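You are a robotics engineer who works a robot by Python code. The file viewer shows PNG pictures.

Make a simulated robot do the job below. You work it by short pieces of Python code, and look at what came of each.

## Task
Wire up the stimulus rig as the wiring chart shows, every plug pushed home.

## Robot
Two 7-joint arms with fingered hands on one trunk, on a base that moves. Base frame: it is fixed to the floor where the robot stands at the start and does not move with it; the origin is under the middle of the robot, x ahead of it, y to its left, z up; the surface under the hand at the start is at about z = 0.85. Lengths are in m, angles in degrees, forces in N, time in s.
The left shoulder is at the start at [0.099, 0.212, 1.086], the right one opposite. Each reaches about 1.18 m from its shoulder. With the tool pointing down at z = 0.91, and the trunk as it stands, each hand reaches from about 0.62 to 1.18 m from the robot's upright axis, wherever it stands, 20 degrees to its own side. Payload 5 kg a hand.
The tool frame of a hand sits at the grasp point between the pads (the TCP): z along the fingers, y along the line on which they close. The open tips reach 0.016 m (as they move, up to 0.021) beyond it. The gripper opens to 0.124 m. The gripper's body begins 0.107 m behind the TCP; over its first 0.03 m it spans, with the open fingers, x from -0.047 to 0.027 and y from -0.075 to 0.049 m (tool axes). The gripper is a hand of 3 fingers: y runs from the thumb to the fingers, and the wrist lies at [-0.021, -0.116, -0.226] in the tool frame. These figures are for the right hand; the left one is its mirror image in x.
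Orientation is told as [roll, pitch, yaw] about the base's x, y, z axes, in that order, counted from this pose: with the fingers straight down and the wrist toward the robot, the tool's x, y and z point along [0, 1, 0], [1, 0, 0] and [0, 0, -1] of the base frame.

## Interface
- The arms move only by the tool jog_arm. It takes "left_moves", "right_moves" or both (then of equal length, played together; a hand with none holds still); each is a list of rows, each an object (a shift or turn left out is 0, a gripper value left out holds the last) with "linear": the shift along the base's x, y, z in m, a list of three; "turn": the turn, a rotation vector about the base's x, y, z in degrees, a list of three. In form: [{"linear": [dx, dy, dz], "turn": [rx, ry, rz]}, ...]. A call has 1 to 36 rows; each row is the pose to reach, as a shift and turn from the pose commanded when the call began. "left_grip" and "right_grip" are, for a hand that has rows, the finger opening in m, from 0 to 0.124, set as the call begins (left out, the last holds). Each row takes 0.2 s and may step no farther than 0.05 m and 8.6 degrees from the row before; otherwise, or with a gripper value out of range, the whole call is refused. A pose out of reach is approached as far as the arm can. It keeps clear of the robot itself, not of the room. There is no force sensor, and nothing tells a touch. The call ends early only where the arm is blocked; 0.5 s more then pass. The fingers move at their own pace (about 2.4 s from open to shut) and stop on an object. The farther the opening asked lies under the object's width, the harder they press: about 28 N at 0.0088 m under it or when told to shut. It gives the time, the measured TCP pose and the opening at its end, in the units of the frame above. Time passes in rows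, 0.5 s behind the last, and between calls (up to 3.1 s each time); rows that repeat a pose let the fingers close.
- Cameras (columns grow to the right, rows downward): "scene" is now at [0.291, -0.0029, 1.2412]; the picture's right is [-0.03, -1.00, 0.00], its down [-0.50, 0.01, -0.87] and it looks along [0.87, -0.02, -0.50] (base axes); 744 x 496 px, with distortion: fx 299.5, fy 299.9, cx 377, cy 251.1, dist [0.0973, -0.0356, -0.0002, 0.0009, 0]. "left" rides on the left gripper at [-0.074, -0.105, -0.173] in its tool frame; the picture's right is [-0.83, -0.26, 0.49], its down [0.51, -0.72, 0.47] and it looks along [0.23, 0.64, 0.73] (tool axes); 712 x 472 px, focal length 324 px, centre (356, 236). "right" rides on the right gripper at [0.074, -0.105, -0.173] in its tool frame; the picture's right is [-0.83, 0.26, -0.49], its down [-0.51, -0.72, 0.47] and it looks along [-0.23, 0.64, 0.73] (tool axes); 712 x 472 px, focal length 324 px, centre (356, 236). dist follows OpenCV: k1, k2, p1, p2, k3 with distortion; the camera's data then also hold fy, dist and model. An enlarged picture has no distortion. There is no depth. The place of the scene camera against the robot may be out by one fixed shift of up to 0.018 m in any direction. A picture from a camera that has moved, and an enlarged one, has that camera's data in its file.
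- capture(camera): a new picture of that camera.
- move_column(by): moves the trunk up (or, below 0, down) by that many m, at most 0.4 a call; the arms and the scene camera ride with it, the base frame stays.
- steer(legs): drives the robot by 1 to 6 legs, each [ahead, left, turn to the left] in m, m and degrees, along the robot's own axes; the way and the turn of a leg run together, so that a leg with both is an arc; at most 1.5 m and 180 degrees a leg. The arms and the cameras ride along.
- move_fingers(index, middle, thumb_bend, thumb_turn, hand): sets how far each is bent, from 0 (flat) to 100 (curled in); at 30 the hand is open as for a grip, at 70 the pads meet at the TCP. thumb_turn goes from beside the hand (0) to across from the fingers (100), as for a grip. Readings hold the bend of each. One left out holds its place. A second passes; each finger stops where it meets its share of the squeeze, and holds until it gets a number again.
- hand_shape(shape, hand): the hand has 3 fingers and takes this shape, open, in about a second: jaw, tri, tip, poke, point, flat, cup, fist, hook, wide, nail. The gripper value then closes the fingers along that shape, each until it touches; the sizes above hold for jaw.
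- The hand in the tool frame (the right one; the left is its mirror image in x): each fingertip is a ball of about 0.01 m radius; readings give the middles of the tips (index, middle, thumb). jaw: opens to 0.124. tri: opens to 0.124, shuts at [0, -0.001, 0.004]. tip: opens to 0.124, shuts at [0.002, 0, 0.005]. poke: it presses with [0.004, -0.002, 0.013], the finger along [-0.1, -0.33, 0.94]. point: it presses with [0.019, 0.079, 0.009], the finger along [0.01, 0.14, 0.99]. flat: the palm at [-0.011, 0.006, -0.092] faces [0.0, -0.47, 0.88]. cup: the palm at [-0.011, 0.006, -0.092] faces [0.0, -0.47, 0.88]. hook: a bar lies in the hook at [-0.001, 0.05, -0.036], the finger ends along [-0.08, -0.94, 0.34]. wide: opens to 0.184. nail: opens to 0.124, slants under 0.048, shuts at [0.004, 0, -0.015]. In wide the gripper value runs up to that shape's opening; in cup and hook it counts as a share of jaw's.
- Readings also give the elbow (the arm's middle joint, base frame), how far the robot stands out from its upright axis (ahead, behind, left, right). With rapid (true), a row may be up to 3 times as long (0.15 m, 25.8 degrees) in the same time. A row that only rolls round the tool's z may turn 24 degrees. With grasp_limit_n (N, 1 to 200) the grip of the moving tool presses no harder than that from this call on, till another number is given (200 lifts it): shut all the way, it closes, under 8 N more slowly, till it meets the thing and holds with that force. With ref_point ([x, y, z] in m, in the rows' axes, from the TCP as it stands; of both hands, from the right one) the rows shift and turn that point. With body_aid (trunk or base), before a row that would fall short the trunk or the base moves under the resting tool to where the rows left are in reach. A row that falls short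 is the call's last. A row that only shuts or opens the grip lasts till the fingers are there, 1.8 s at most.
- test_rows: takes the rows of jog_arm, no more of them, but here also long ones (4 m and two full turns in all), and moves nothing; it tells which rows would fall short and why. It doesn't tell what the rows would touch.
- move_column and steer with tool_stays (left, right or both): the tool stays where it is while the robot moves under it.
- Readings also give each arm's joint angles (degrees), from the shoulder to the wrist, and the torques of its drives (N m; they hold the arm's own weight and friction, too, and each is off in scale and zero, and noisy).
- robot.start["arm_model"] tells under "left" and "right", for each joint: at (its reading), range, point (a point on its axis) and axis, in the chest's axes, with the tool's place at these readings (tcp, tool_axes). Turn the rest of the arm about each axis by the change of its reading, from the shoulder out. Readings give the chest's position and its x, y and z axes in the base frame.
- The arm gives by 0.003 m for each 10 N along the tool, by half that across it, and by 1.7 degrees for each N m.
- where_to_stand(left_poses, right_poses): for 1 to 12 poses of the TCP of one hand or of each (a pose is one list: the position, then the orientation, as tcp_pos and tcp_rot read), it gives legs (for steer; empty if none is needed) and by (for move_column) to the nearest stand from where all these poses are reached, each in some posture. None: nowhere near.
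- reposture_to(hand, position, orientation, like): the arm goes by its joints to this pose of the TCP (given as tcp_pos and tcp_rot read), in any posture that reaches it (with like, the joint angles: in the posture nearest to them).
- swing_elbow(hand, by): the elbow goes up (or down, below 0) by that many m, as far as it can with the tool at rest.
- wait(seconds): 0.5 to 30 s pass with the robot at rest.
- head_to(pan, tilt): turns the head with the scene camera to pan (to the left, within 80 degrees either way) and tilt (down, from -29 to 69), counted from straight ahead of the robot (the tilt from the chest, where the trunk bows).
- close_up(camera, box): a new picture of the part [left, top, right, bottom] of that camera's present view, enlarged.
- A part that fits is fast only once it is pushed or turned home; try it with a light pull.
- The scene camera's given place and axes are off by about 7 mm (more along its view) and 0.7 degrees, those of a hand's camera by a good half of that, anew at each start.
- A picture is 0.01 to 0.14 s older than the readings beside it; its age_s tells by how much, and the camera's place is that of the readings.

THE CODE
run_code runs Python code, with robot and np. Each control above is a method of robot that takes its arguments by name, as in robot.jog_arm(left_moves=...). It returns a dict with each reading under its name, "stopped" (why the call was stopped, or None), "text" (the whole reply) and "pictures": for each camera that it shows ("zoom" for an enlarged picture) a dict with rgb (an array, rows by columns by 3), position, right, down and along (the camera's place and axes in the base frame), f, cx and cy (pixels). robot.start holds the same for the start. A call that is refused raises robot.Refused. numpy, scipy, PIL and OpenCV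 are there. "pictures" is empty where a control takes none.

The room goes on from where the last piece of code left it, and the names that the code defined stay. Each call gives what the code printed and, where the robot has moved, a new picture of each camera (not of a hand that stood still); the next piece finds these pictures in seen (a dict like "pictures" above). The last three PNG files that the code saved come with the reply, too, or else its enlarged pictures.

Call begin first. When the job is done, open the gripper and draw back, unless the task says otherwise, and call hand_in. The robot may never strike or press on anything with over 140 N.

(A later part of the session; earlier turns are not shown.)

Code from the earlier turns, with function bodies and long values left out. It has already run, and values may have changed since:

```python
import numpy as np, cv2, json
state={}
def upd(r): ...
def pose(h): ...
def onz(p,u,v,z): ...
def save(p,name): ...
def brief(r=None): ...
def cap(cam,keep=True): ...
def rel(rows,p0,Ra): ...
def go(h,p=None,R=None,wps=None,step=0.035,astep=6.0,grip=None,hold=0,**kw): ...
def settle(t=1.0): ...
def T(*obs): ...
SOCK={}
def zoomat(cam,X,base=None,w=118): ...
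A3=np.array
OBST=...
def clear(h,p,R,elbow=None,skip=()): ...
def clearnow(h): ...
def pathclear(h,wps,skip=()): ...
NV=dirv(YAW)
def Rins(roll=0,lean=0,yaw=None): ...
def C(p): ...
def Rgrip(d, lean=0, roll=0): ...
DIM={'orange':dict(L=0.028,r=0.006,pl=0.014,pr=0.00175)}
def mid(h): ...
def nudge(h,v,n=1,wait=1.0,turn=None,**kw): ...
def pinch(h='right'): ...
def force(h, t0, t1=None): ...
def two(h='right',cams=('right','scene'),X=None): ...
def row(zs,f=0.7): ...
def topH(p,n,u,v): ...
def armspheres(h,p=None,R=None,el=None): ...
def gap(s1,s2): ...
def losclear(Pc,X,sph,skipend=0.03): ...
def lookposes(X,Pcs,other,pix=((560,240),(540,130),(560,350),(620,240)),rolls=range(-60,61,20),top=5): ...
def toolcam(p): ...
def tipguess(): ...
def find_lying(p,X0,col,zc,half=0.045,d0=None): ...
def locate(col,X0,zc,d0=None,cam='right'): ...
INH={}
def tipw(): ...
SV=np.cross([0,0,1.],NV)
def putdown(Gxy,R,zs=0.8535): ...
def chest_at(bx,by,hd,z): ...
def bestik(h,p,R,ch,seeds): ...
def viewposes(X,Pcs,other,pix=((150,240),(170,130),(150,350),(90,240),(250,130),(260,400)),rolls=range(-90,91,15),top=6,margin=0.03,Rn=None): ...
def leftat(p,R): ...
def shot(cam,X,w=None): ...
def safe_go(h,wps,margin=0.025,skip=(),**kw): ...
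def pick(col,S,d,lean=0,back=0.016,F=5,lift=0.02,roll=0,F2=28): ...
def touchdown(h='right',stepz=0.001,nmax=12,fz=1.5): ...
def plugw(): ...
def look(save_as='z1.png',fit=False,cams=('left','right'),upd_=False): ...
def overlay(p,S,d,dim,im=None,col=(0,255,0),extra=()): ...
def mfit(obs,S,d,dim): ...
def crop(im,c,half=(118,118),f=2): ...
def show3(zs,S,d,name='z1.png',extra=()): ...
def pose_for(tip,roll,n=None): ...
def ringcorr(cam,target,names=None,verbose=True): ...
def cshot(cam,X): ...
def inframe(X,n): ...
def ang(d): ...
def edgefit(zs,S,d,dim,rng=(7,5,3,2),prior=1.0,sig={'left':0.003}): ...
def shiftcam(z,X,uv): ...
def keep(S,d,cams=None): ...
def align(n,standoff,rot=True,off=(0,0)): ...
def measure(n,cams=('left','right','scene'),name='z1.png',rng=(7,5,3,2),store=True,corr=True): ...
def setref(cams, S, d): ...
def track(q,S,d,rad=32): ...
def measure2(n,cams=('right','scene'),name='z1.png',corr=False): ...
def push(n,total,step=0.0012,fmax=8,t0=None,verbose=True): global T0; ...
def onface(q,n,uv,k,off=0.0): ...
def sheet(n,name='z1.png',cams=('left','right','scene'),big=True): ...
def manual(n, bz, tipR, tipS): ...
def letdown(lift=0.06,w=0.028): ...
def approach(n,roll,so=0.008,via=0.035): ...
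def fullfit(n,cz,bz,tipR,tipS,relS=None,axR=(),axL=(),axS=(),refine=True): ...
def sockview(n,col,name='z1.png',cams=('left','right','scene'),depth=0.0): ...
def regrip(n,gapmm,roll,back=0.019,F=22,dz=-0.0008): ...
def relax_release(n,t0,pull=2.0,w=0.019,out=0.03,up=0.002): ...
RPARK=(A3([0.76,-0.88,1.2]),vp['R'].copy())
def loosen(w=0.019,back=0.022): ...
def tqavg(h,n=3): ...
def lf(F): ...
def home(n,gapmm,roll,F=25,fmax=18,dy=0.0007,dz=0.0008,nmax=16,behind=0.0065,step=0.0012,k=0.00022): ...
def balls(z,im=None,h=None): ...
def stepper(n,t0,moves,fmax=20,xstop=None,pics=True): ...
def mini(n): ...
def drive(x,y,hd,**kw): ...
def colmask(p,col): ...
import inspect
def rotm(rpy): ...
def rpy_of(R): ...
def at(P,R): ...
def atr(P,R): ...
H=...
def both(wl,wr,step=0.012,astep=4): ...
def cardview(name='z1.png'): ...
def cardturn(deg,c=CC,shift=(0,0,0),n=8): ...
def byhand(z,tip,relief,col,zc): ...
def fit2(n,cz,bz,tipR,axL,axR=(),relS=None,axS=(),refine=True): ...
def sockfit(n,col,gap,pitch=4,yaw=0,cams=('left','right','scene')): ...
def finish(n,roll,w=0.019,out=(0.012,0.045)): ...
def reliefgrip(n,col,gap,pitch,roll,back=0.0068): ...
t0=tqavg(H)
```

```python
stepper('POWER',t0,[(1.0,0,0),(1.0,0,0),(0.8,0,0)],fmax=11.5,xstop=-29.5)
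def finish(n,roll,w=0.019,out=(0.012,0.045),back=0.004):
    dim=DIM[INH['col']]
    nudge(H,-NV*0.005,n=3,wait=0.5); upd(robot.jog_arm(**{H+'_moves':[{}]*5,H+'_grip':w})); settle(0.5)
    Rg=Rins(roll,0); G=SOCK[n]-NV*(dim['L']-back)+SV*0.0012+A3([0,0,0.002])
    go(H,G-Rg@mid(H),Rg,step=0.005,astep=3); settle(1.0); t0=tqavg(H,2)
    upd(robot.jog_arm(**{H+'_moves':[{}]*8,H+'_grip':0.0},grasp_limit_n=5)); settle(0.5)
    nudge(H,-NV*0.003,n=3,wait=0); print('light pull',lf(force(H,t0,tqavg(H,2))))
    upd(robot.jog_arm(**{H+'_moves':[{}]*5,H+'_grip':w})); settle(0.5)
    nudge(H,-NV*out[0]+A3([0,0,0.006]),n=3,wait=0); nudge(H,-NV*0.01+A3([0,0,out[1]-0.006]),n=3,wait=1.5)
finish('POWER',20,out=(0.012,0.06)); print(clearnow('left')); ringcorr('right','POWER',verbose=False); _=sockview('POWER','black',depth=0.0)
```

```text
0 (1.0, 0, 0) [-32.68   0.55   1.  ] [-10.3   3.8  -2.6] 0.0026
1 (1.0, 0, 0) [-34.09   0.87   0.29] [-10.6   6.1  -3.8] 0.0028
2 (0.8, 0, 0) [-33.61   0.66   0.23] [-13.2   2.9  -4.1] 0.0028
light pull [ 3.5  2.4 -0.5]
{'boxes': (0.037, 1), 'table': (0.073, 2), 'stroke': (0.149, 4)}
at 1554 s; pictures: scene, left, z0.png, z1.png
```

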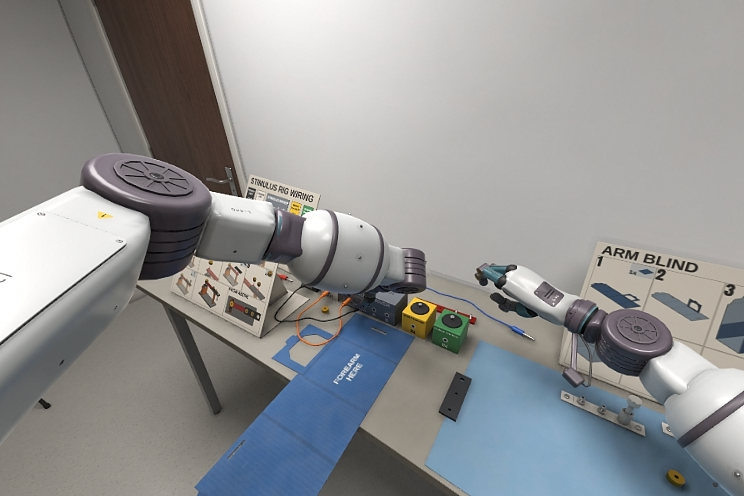

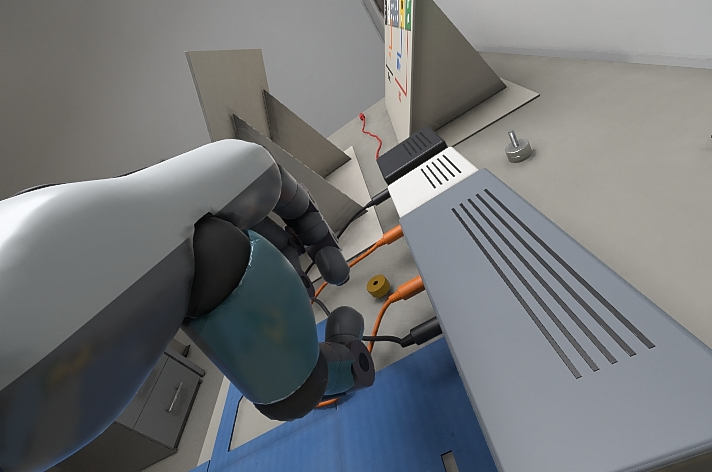

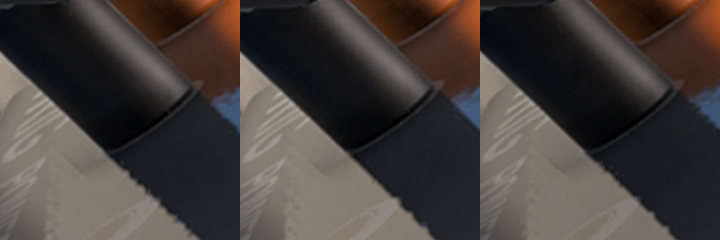

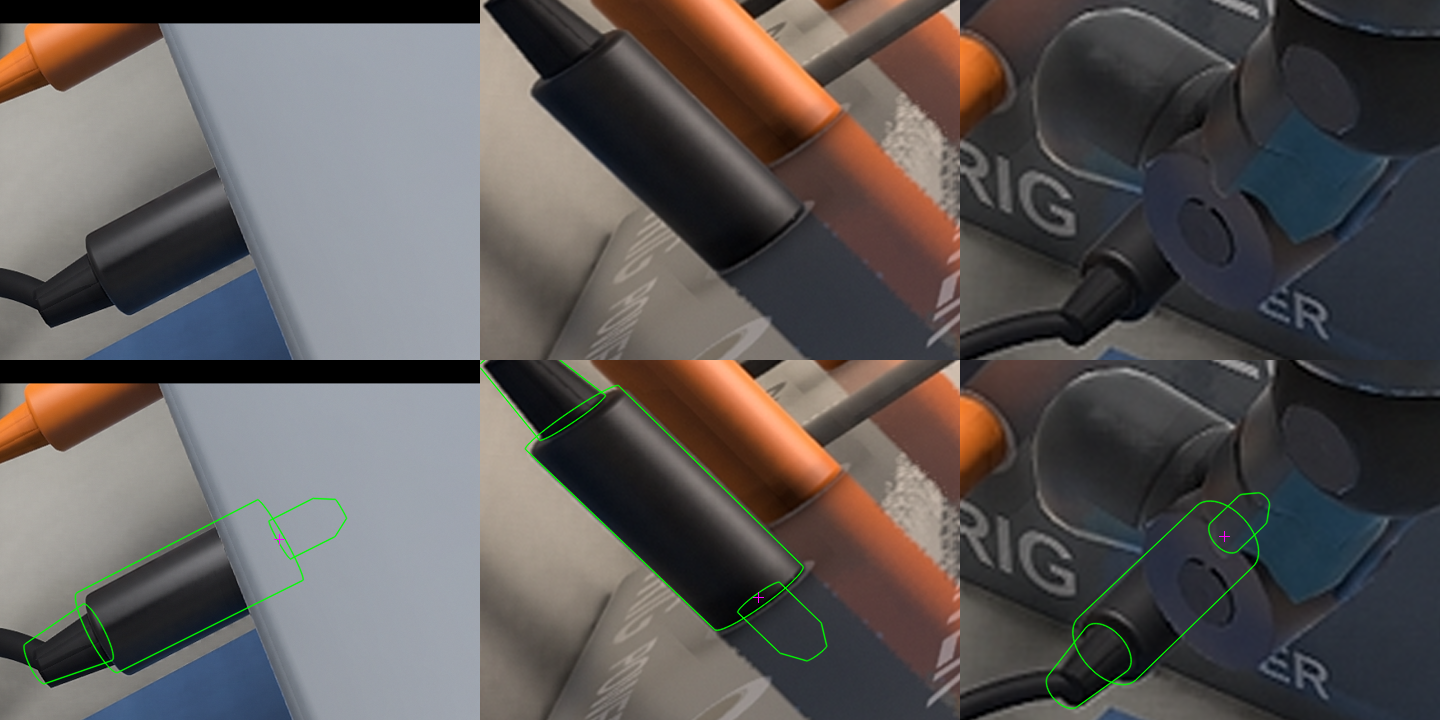

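```python
import linecache
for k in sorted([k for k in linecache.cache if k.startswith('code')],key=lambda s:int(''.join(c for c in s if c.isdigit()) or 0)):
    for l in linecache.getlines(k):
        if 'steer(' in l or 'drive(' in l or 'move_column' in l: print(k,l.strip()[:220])
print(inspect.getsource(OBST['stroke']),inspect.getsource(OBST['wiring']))
print({k:robot.start[k] for k in ('stands out','chest position','left_tcp_pos','right_tcp_pos')})
```

```text
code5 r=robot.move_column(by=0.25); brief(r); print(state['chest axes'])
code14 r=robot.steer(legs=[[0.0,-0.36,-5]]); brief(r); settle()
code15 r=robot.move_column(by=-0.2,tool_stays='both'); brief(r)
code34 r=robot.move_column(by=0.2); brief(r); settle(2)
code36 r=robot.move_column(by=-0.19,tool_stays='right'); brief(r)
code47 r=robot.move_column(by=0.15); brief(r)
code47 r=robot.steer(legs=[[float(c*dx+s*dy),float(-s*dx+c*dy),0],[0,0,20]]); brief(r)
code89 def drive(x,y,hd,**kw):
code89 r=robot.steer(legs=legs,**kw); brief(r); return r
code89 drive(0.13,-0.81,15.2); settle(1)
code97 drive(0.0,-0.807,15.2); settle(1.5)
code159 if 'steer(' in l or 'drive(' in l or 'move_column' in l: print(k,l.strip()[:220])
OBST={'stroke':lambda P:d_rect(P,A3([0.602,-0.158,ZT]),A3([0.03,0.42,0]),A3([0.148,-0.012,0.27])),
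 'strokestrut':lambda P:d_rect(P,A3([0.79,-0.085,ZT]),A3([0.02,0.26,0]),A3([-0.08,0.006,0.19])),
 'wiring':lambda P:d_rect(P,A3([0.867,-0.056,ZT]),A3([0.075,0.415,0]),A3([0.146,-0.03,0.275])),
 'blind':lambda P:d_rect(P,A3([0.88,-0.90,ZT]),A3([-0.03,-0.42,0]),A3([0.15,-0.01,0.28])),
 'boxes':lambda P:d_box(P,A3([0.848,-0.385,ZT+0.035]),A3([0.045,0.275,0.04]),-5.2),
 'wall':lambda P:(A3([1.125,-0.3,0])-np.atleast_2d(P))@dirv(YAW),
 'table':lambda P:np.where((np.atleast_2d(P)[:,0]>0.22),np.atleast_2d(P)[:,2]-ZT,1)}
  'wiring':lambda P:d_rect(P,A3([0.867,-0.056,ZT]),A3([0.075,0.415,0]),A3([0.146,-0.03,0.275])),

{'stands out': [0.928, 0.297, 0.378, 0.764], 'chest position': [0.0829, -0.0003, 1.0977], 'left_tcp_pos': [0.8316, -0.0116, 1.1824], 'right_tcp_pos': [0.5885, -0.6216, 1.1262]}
at 1554 s; pictures: none, as the robot has not moved
```

```python
safe_go('right',[RPARK],step=0.03)
safe_go('left',[at([0.72,-0.40,1.02],Rins(5,0,-30)),(A3([0.62,-0.42,1.25]),rotm([0,0,10]))],step=0.025); settle(1)
upd(robot.head_to(pan=70,tilt=40)); a=cap('scene',False); save(a,'a.png'); brief()
```

```text
left [0.6208, -0.4218, 1.2484] [-0.2, 0.2, 9.6] w 0.0184 nail q [145.5, 55.6, -109.6, 113.8, 81.4, -67.7, 55.3] elb [0.1385, -0.1632, 1.4567]
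right [0.759, -0.8793, 1.2008] [-36.8, -49.4, 93.6] w 0.0248 nail q [49.3, 70.6, -24.4, 114.1, 141.4, -20.3, -85.9] elb [0.3321, -1.4014, 1.1612]
t 1562.9 base [-0.0008, -0.8094, 15.1] chest [0.0347, -0.7994, 1.305] trunk [-0.49, 0.073] out [0.773, 0.26, 0.676, 0.75]
at 1563 s; pictures: scene, right, left, a.png
```

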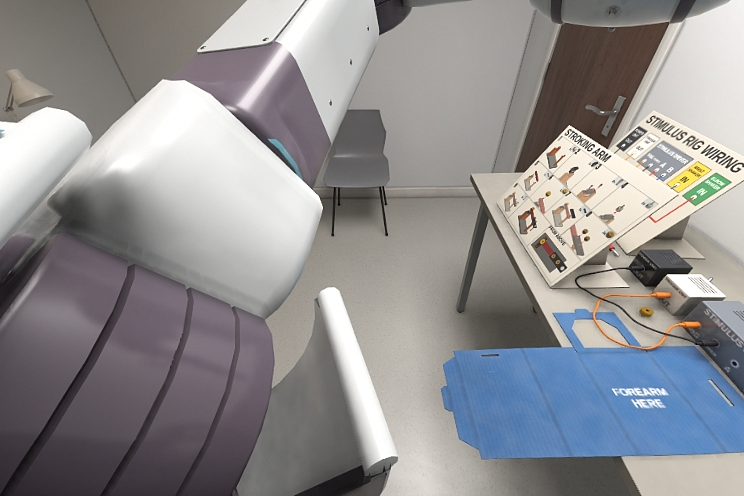

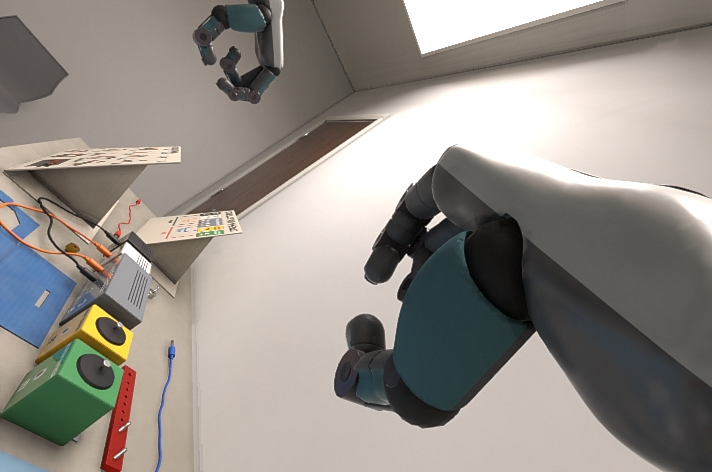

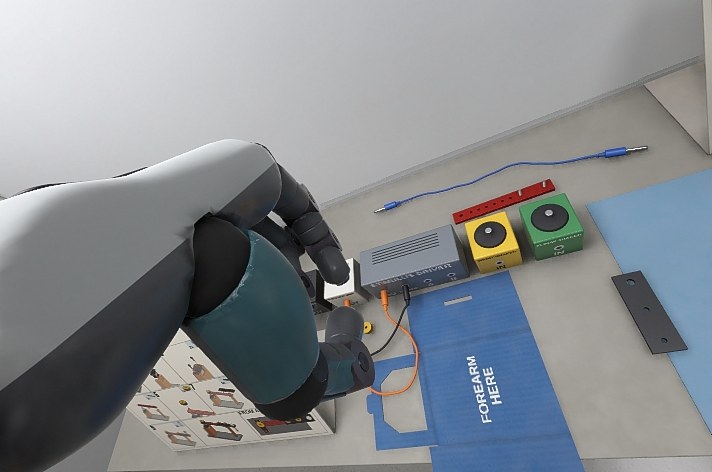

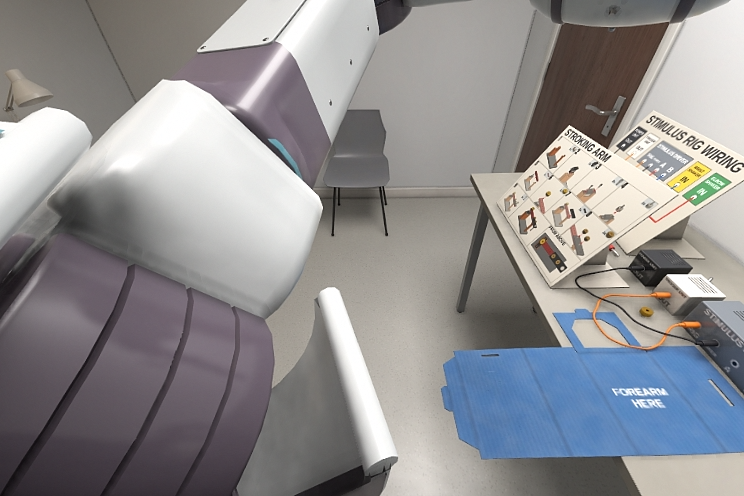

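```python
RHIGH=(A3([0.69,-0.93,1.33]),RPARK[1])
safe_go('right',[RHIGH],step=0.03); safe_go('left',[(A3([0.66,-0.50,1.30]),rotm([0,0,5]))],step=0.03); brief()
upd(robot.head_to(pan=0,tilt=35))
drive(-0.06,-0.75,15.1); drive(-0.06,0.20,15.1); drive(0.0,0.25,15.1); settle(1.5)
```

```text
left [0.6601, -0.4973, 1.3014] [0.1, -0.1, 5.2] w 0.0184 nail q [145.1, 45.6, -105.7, 107.8, 85.8, -68.7, 54.4] elb [0.2037, -0.2041, 1.4951]
right [0.6902, -0.9309, 1.3321] [-36.7, -49.3, 93.5] w 0.0248 nail q [28.2, 79.4, 8.4, 122.1, 137.9, -24.1, -68.1] elb [0.278, -1.4418, 1.2229]
t 1565.8 base [-0.0008, -0.8094, 15.1] chest [0.0337, -0.7996, 1.3095] trunk [-0.49, 0.073] out [0.79, 0.26, 0.617, 0.77]
left [0.6009, -0.439, 1.3014] [0.2, -0.1, 5.0] w 0.0184 nail q [145.1, 45.5, -105.7, 107.9, 85.5, -68.7, 54.5] elb [0.1435, -0.145, 1.498]
right [0.6293, -0.8715, 1.3281] [-36.3, -48.9, 93.2] w 0.0248 nail q [28.4, 80.0, 8.1, 122.1, 137.8, -24.3, -67.8] elb [0.2128, -1.3832, 1.2289]
t 1569.6 base [-0.0589, -0.753, 15.2] chest [-0.0264, -0.7402, 1.3094] trunk [-0.491, 0.073] out [0.79, 0.26, 0.616, 0.771]
left [0.6225, 0.4865, 1.3006] [0.3, -0.1, 4.1] w 0.0184 nail q [145.1, 45.5, -105.7, 107.9, 85.5, -68.7, 54.4] elb [0.1694, 0.7848, 1.497]
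right [0.6419, 0.0534, 1.3298] [-36.2, -48.8, 92.3] w 0.0248 nail q [28.4, 79.9, 8.1, 122.1, 137.8, -24.3, -67.8] elb [0.2173, -0.4517, 1.2296]
t 1577.7 base [-0.0486, 0.1848, 14.3] chest [-0.0118, 0.1965, 1.3101] trunk [-0.491, 0.073] out [0.791, 0.26, 0.617, 0.769]
left [0.6692, 0.551, 1.3015] [0.4, -0.1, 4.1] w 0.0184 nail q [145.1, 45.5, -105.7, 107.8, 85.6, -68.7, 54.4] elb [0.2213, 0.8541, 1.4982]
right [0.6906, 0.1181, 1.3296] [-36.4, -48.9, 92.4] w 0.0248 nail q [28.4, 80.0, 8.1, 122.0, 137.8, -24.3, -67.8] elb [0.269, -0.3877, 1.2327]
t 1579.4 base [0.0045, 0.2503, 14.2] chest [0.0368, 0.2607, 1.3094] trunk [-0.491, 0.073] out [0.79, 0.26, 0.616, 0.771]
at 1581 s; pictures: scene, right, left
```

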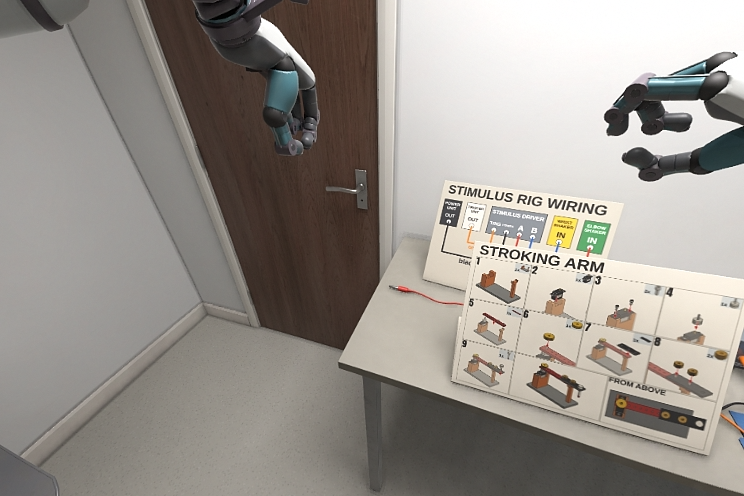

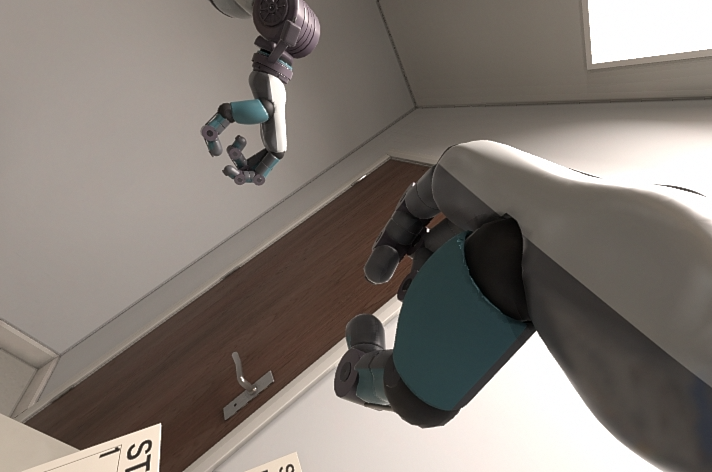

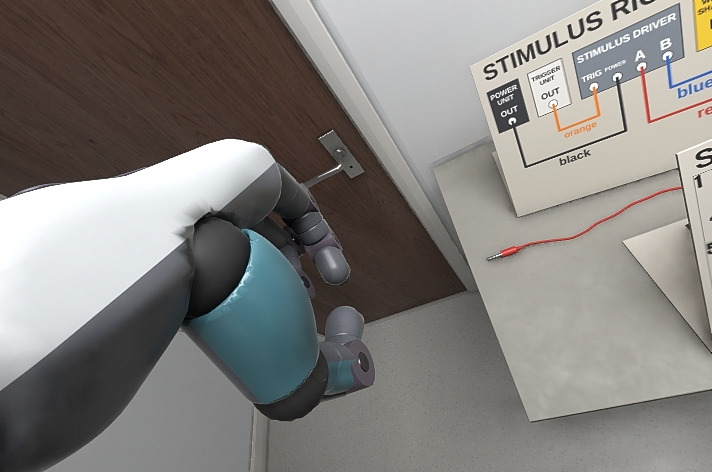

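```python
DIM['red']=dict(DIM['blue']); print(DIM['red'])
ps=cap('scene',False); pl=cap('left',False)
Xp,e=T((ps,404,289),(pl,509,252)); print(Xp,e)
zc=0.8566
z=zoomat('left',Xp,pl); zs=zoomat('scene',Xp,ps); save(z,'z0.png')
print(onz(C(pl),487,259,zc),onz(C(pl),522,248,zc), 'corner',onz(C(pl),517,217,0.852),onz(C(pl),529,421,0.85),onz(C(pl),433,168,0.85))
for yaw in (-15,-5,5):
    print(yaw,clear('left',*at(A3([Xp[0],Xp[1],0.861]),rotm([0,0,yaw])),skip=('table',)))
```

```text
{'L': 0.028, 'r': 0.0066, 'pl': 0.0295, 'pr': 0.003175, 'rl': 0.01, 'rr0': 0.0046, 'rr1': 0.003}
[0.8787 0.4026 0.8579] [1.4 1.4]
[0.8843 0.445  0.8566] [0.8752 0.3804 0.8566] corner [0.9435 0.3552 0.852 ] [0.6151 0.507  0.85  ] [1.1808 0.4502 0.85  ]
-15 {'wiring': (0.027, 4), 'stroke': (0.086, 14), 'strokestrut': (0.158, 14)}
-5 {'wiring': (0.033, 4), 'stroke': (0.068, 14), 'strokestrut': (0.139, 14)}
5 {'wiring': (0.042, 4), 'stroke': (0.055, 14), 'strokestrut': (0.122, 14)}
at 1581 s; pictures: z0.png
```

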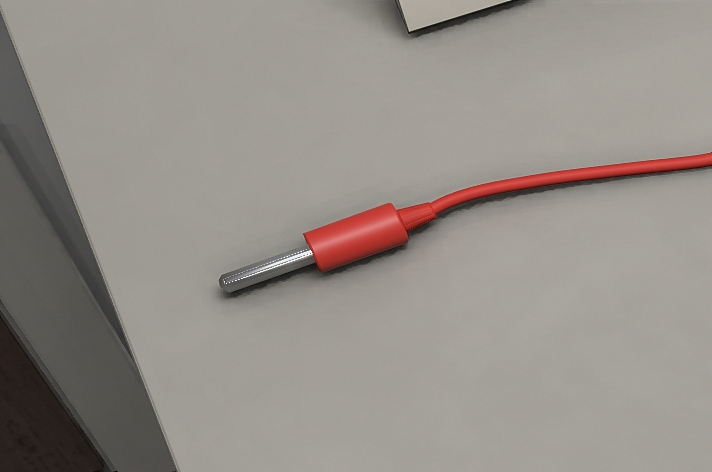

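```python
S_,d_,ov=byhand(z,(221,284),(433,210),'red',zc)
Rg=Rgrip(-d_); G=S_-d_*0.016
wps=[at([0.80,0.50,1.10],Rg),at(G+d_*0.035+A3([-0.005,0,0.07]),Rg)]
safe_go('left',wps,step=0.025,grip=0.024); settle(1.5); brief(); print(clearnow('left'))
z=zoomat('left',G+d_*0.01); save(overlay(z,S_,d_,DIM['red']),'z0.png')
```

```text
len 0.0671 want 0.0675 [0.8808 0.4173 0.8566] yaw 84.1
left [0.8796, 0.4394, 0.911] [0.0, -0.2, -5.7] w 0.0245 nail q [111.1, 18.9, -112.4, 73.3, 66.7, -40.5, 51.5] elb [0.4201, 0.706, 1.29]
right [0.6911, 0.1184, 1.3296] [-36.3, -48.9, 92.3] w 0.0248 nail q [28.4, 79.9, 8.0, 122.0, 137.8, -24.3, -67.9] elb [0.2693, -0.3862, 1.2297]
t 1586.9 base [0.0045, 0.2503, 14.2] chest [0.037, 0.2609, 1.3104] trunk [-0.491, 0.073] out [0.967, 0.26, 0.43, 0.77]
{'table': (0.066, 0), 'wiring': (0.081, 4), 'stroke': (0.099, 14)}
at 1587 s; pictures: scene, left, z0.png
```

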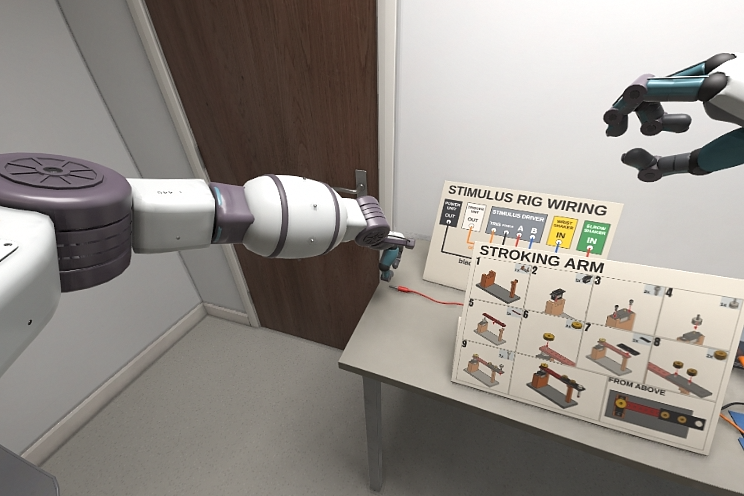

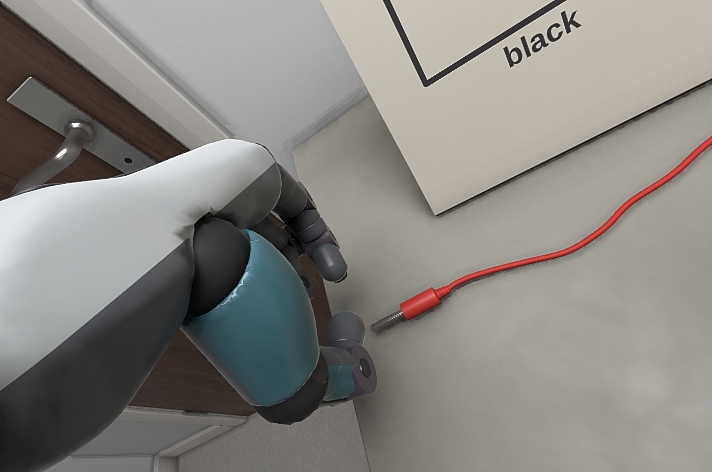

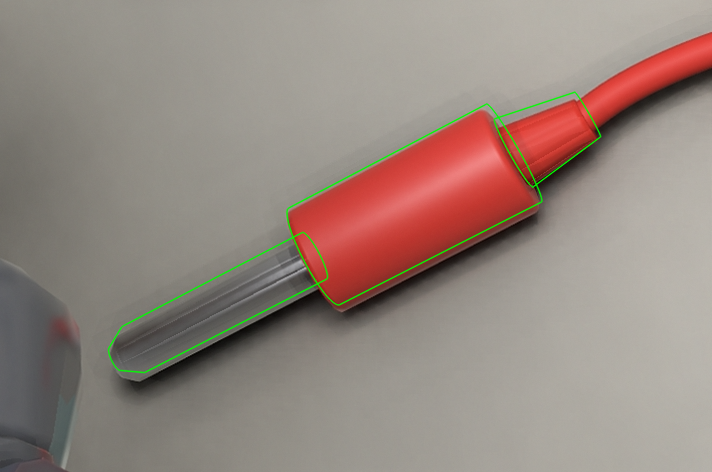

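```python
S_,d_,ov=byhand(z,(113,358),(590,120),'red',zc)
safe_go('right',[(A3([0.66,-0.03,1.34]),pose('right')[1])],step=0.03)
G=S_-d_*0.015; Rg=Rgrip(-d_)
lift=[at([0.878,0.385,1.0],Rg),at([0.875,0.35,1.15],Rg),at([0.87,0.30,1.30],Rg),at([0.865,0.27,1.46],Rg)]
pp,RR=pose('left'); r=robot.test_rows(left_moves=rel([at(G+A3([0,0,0.005]),Rg)]+lift,pp,RR)); print(r['text'][:500])
print(pathclear('left',[at(G+A3([0,0,0.005]),Rg)]+lift,skip=('table',)))
pick('red',G,-d_,back=0.0,F=5,F2=None,lift=0.021)
z=zoomat('left',pinch('left')); save(z,'z0.png'); brief()
```

```text
len 0.0677 want 0.0675 [0.8806 0.4175 0.8566] yaw 83.3
every row is in reach
left fingertips at the last pose, as now bent (base frame): [[0.889, 0.265, 1.459], [0.865, 0.285, 1.501], [0.844, 0.273, 1.461]]
(0.031, 'wiring', 4, [0.88, 0.406, 0.845])
touch at [0.8786 0.4032 0.86  ] [1.7 0.2 4.1]
width 0.0073 in hand [-0.0046 -0.0024 -0.0125] [-1.      0.0066 -0.0035]
left [0.8793, 0.4077, 0.8641] [0.2, 0.1, -7.1] w 0.0073 nail q [108.3, 15.2, -113.9, 70.5, 64.0, -38.4, 53.7] elb [0.4362, 0.6775, 1.2661]
right [0.6589, -0.0307, 1.3421] [-36.4, -48.9, 92.4] w 0.0248 nail q [12.3, 64.6, 41.6, 115.6, 132.3, -51.6, -63.2] elb [0.215, -0.3698, 1.1162]
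t 1602.7 base [0.0045, 0.2503, 14.2] chest [0.0376, 0.2606, 1.3075] trunk [-0.491, 0.073] out [0.951, 0.26, 0.4, 0.761]
at 1603 s; pictures: scene, right, left, z0.png
```

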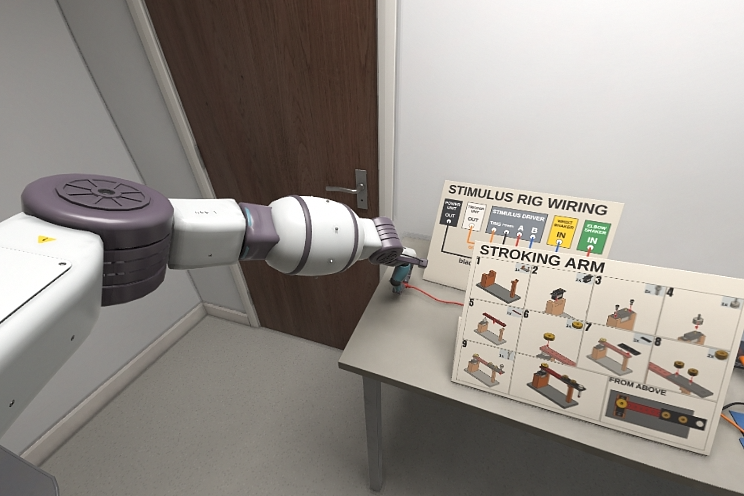

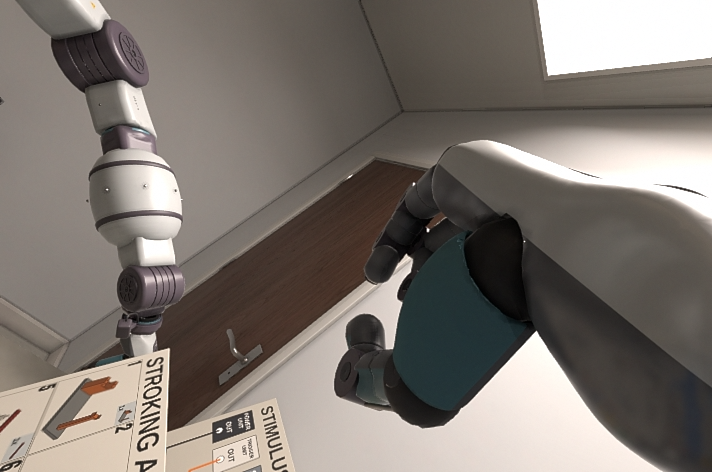

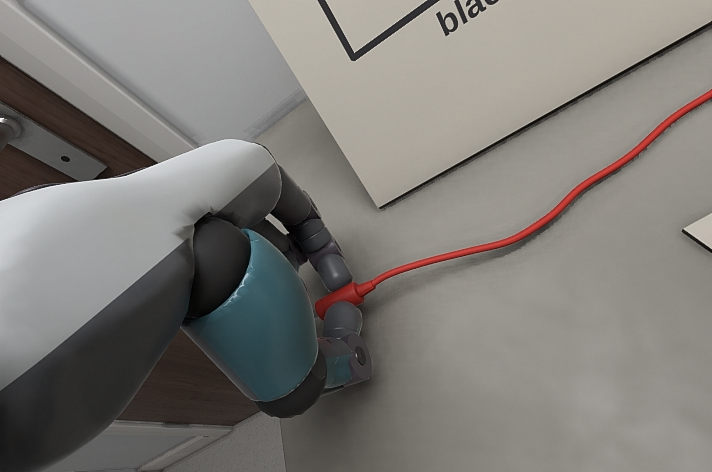

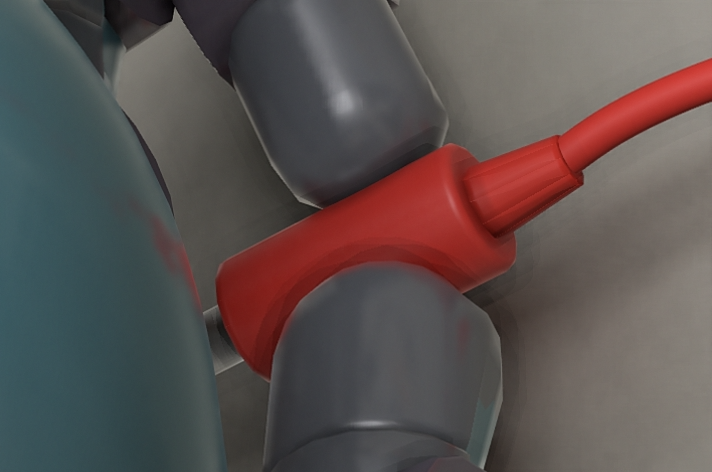

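```python
safe_go('left',lift[:3],step=0.014,skip=('table',)); print(state['left_grip_width']); a=cap('left',False); save(a,'a.png')
if state['left_grip_width']>0.004:
    safe_go('left',lift[3:],step=0.012); 
upd(robot.head_to(pan=-5,tilt=22)); settle(1.5); brief()
```

```text
0.0077
left [0.8672, 0.2735, 1.443] [0.3, -0.1, -6.6] w 0.0072 nail q [140.3, 2.3, -93.9, 54.6, 95.5, -73.9, 34.0] elb [0.4115, 0.5596, 1.5404]
right [0.659, -0.0307, 1.342] [-36.3, -48.9, 92.4] w 0.0248 nail q [12.1, 64.3, 41.2, 115.5, 132.1, -51.6, -63.5] elb [0.2142, -0.3685, 1.1156]
t 1616.3 base [0.0045, 0.2503, 14.2] chest [0.0369, 0.2612, 1.3124] trunk [-0.491, 0.073] out [0.905, 0.26, 0.285, 0.761]
at 1616 s; pictures: scene, left, a.png
```

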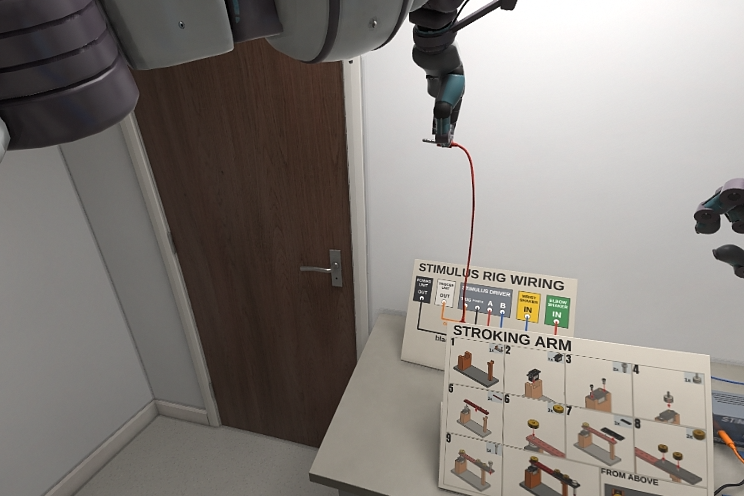

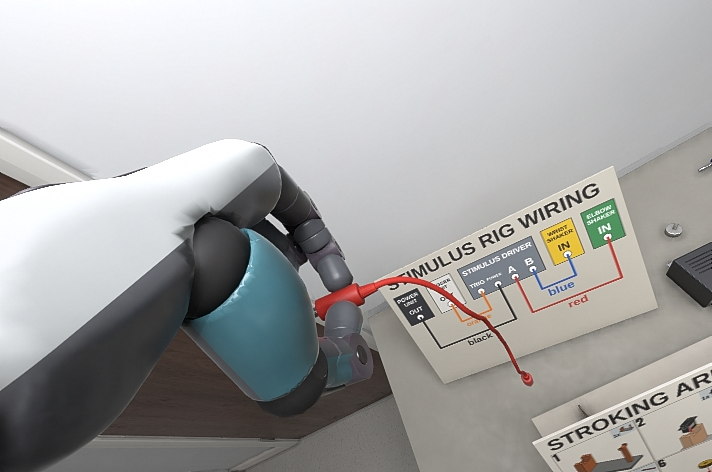

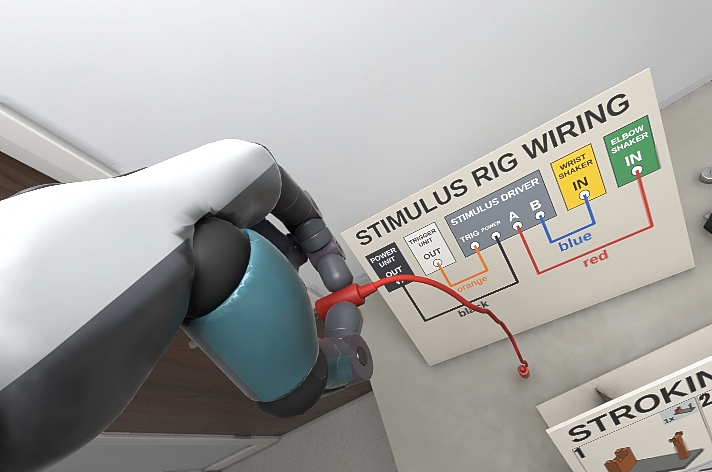

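```python
ps=cap('scene',False); pl=cap('left',False); print(T((ps,464,316),(pl,524,372)))
drive(-0.03,-0.15,14.2); a=cap('left',False); save(a,'a.png')
assert state['left_grip_width']>0.004
drive(-0.04,-0.55,14.2); upd(robot.head_to(pan=-5,tilt=25)); settle(1.5)
```

```text
(array([0.8462, 0.2049, 1.0818]), array([0.5, 0.5]))
left [0.8314, -0.128, 1.4427] [0.3, -0.1, -6.9] w 0.0071 nail q [140.3, 2.3, -93.9, 54.6, 95.5, -73.9, 34.0] elb [0.3776, 0.1559, 1.5393]
right [0.6228, -0.4315, 1.3419] [-36.4, -48.8, 91.9] w 0.0248 nail q [12.1, 64.3, 41.2, 115.5, 132.1, -51.6, -63.5] elb [0.1726, -0.7681, 1.1174]
t 1620.3 base [-0.0297, -0.1484, 14.1] chest [0.0024, -0.1367, 1.3126] trunk [-0.493, 0.07] out [0.906, 0.26, 0.286, 0.76]
left [0.8231, -0.5305, 1.4439] [0.4, -0.1, -6.8] w 0.0071 nail q [140.3, 2.3, -93.9, 54.6, 95.5, -73.9, 34.0] elb [0.3692, -0.2468, 1.5418]
right [0.6154, -0.8345, 1.342] [-36.5, -48.9, 92.1] w 0.0248 nail q [12.1, 64.3, 41.2, 115.5, 132.1, -51.6, -63.5] elb [0.1703, -1.1693, 1.1141]
t 1625.1 base [-0.0449, -0.5464, 13.9] chest [-0.0058, -0.5409, 1.3115] trunk [-0.493, 0.07] out [0.904, 0.26, 0.285, 0.761]
at 1628 s; pictures: scene, right, left, a.png
```

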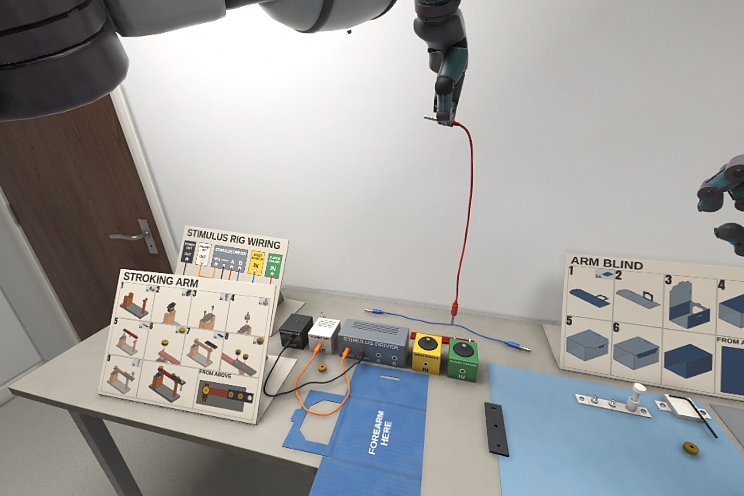

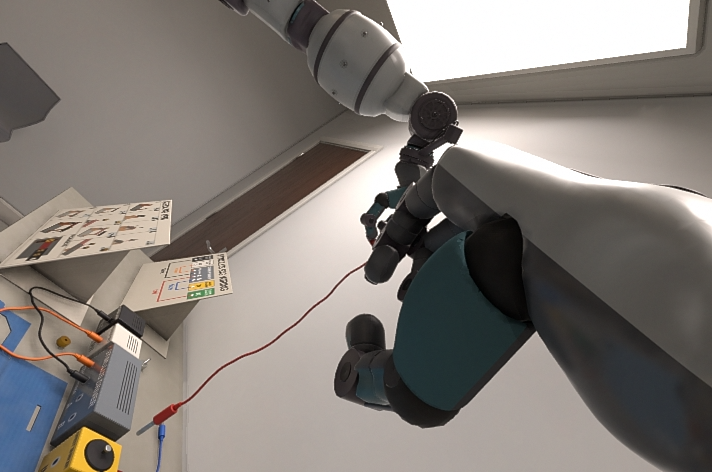

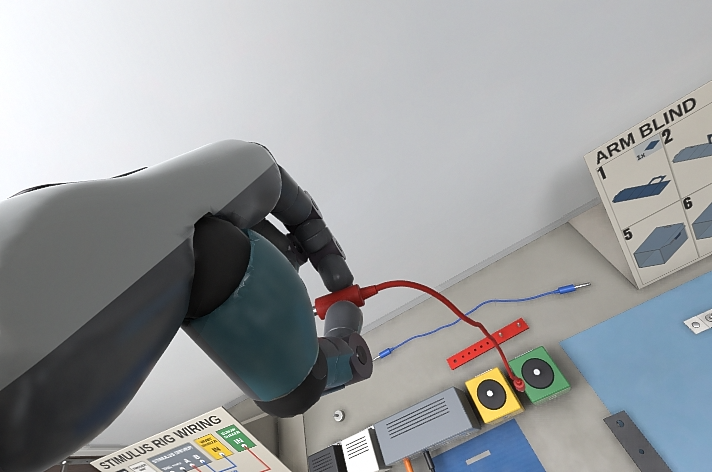

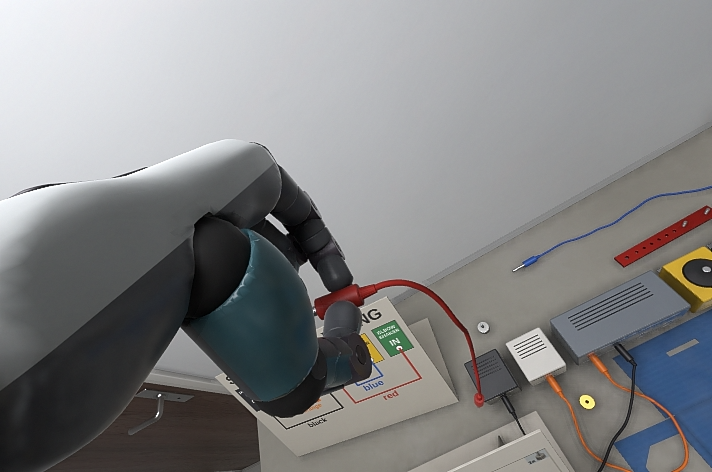

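```python
wps=[at([0.80,-0.55,1.44],rotm([0,0,-50])),at([0.785,-0.575,1.40],rotm([0,0,-95]))]
pp,RR=pose('left'); r=robot.test_rows(left_moves=rel(wps+[at([0.66,-0.5,1.1],rotm([0,0,-95])),at([0.72,-0.44,0.865],rotm([0,0,-95]))],pp,RR)); print(r['text'][:500])
if r['text'].startswith('every'):
    safe_go('left',wps,step=0.012,astep=4); settle(2); brief()
```

```text
every row is in reach
left fingertips at the last pose, as now bent (base frame): [[0.718, -0.454, 0.865], [0.737, -0.441, 0.92], [0.723, -0.426, 0.867]]
OFF TARGET left 0.0041 0.3
left [0.788, -0.5778, 1.3862] [-0.2, 0.2, -95.0] w 0.0071 nail q [130.3, -17.2, -77.3, 9.2, 123.7, -100.6, -70.9] elb [0.4094, -0.3967, 1.4641]
right [0.6156, -0.8336, 1.3414] [-36.3, -48.9, 92.1] w 0.0248 nail q [12.1, 64.3, 41.1, 115.5, 132.1, -51.6, -63.5] elb [0.1706, -1.17, 1.118]
t 1635.1 base [-0.0449, -0.5464, 13.9] chest [-0.0072, -0.5406, 1.3131] trunk [-0.493, 0.07] out [0.915, 0.26, 0.294, 0.76]
at 1635 s; pictures: scene, left
```

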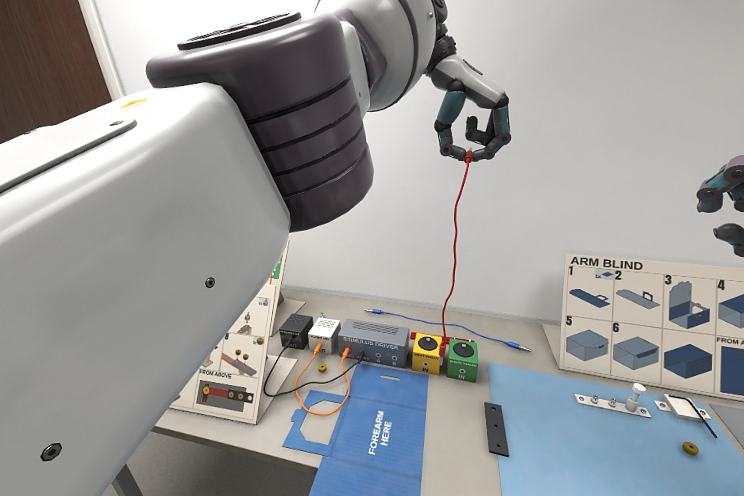

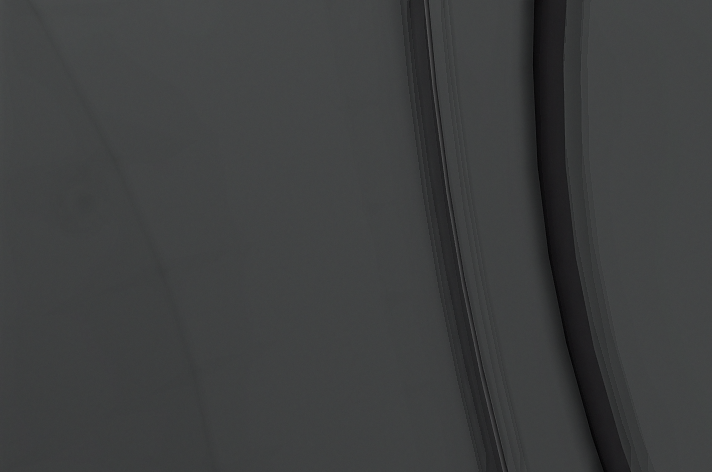

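```python
print(state['left_joint torques'])
go('left',wps=[at([0.775,-0.56,1.38],rotm([0,0,-50]))],step=0.012,astep=4); settle(2); brief(); print(state['left_joint torques'])
```

```text
[34.43, 6.59, 2.79, -0.24, 1.22, 0.8, -0.18]
OFF TARGET left 0.0041 0.3
left [0.7832, -0.5568, 1.364] [0.2, -0.3, -50.2] w 0.0071 nail q [132.2, 8.4, -90.9, 63.0, 113.6, -64.9, -8.5] elb [0.3845, -0.1923, 1.4867]
right [0.6157, -0.8336, 1.3414] [-36.3, -48.9, 92.1] w 0.0248 nail q [11.9, 64.1, 40.8, 115.5, 132.0, -51.6, -63.7] elb [0.1687, -1.1692, 1.1185]
t 1640.0 base [-0.0449, -0.5464, 13.9] chest [-0.0064, -0.5421, 1.3146] trunk [-0.493, 0.07] out [0.844, 0.26, 0.327, 0.76]
[34.17, 2.76, 17.7, -8.47, 0.27, 1.39, -0.01]
at 1640 s; pictures: scene, left
```

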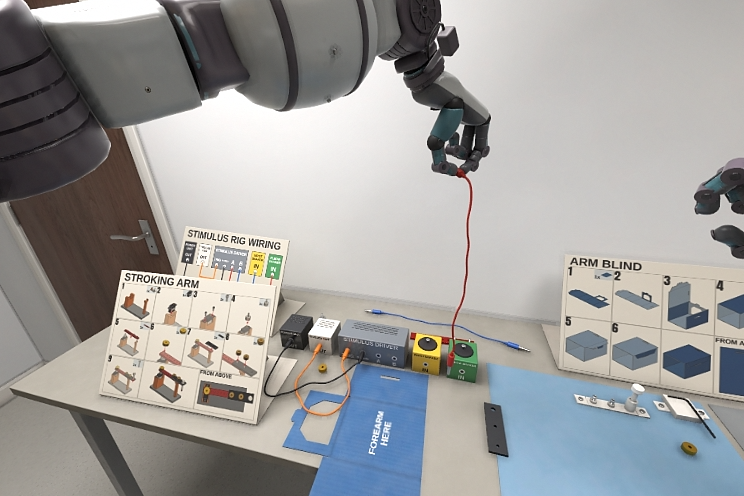

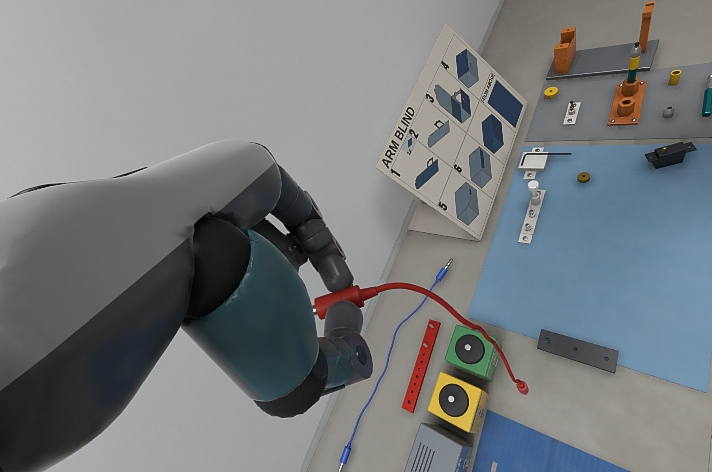

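```python
ps=cap('scene',False); pl=cap('left',False)
Xr,e=T((ps,451,353),(pl,521,385)); print(Xr,e)
zs=zoomat('scene',Xr-A3([0,0,0.03]),ps); zl=zoomat('left',Xr-A3([0,0,0.03]),pl)
save(np.hstack([zs['rgb'][:472,:712],zl['rgb']]),'z0.png'); print(pinch('left'))
```

```text
[ 0.7239 -0.5774  0.9889] [0.9 0.9]
[ 0.7781 -0.5587  1.3791]
at 1640 s; pictures: z0.png
```

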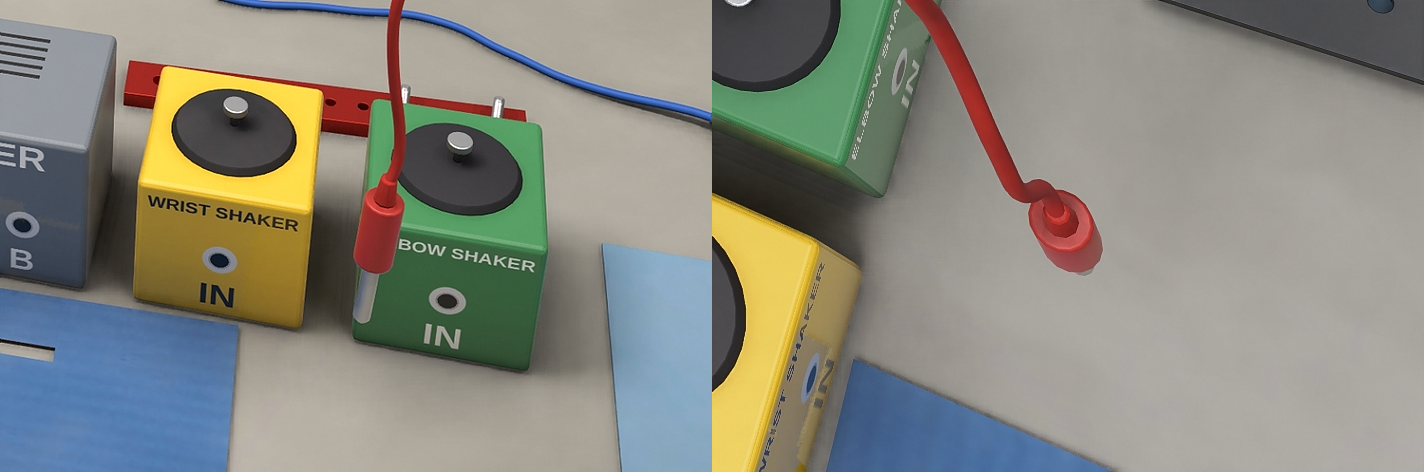

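```python
R50=rotm([0,0,-50])
go('left',wps=[at([0.812,-0.578,1.335],R50),at([0.812,-0.578,1.296],R50)],step=0.007); settle(1.0); print(pinch('left'))
a=cap('scene',False); save(zoomat('scene',A3([0.74,-0.585,0.88]),a,w=160),'a.png')
go('left',wps=[at([0.76,-0.578,1.275],R50),at([0.71,-0.575,1.22],rotm([0,0,-58]))],step=0.008); settle(1.0); brief()
```

```text
[ 0.8114 -0.5792  1.2962]
left [0.7145, -0.5717, 1.2053] [-0.2, 0.1, -57.9] w 0.0071 nail q [125.1, 15.5, -95.7, 83.5, 107.9, -53.2, -5.8] elb [0.377, -0.1307, 1.4238]
right [0.6156, -0.8337, 1.3414] [-36.3, -48.9, 92.1] w 0.0248 nail q [12.1, 64.3, 41.1, 115.5, 132.1, -51.6, -63.5] elb [0.1671, -1.169, 1.1196]
t 1649.2 base [-0.0449, -0.5464, 13.9] chest [-0.0065, -0.5402, 1.3132] trunk [-0.493, 0.07] out [0.773, 0.26, 0.385, 0.76]
at 1649 s; pictures: scene, left, a.png
```

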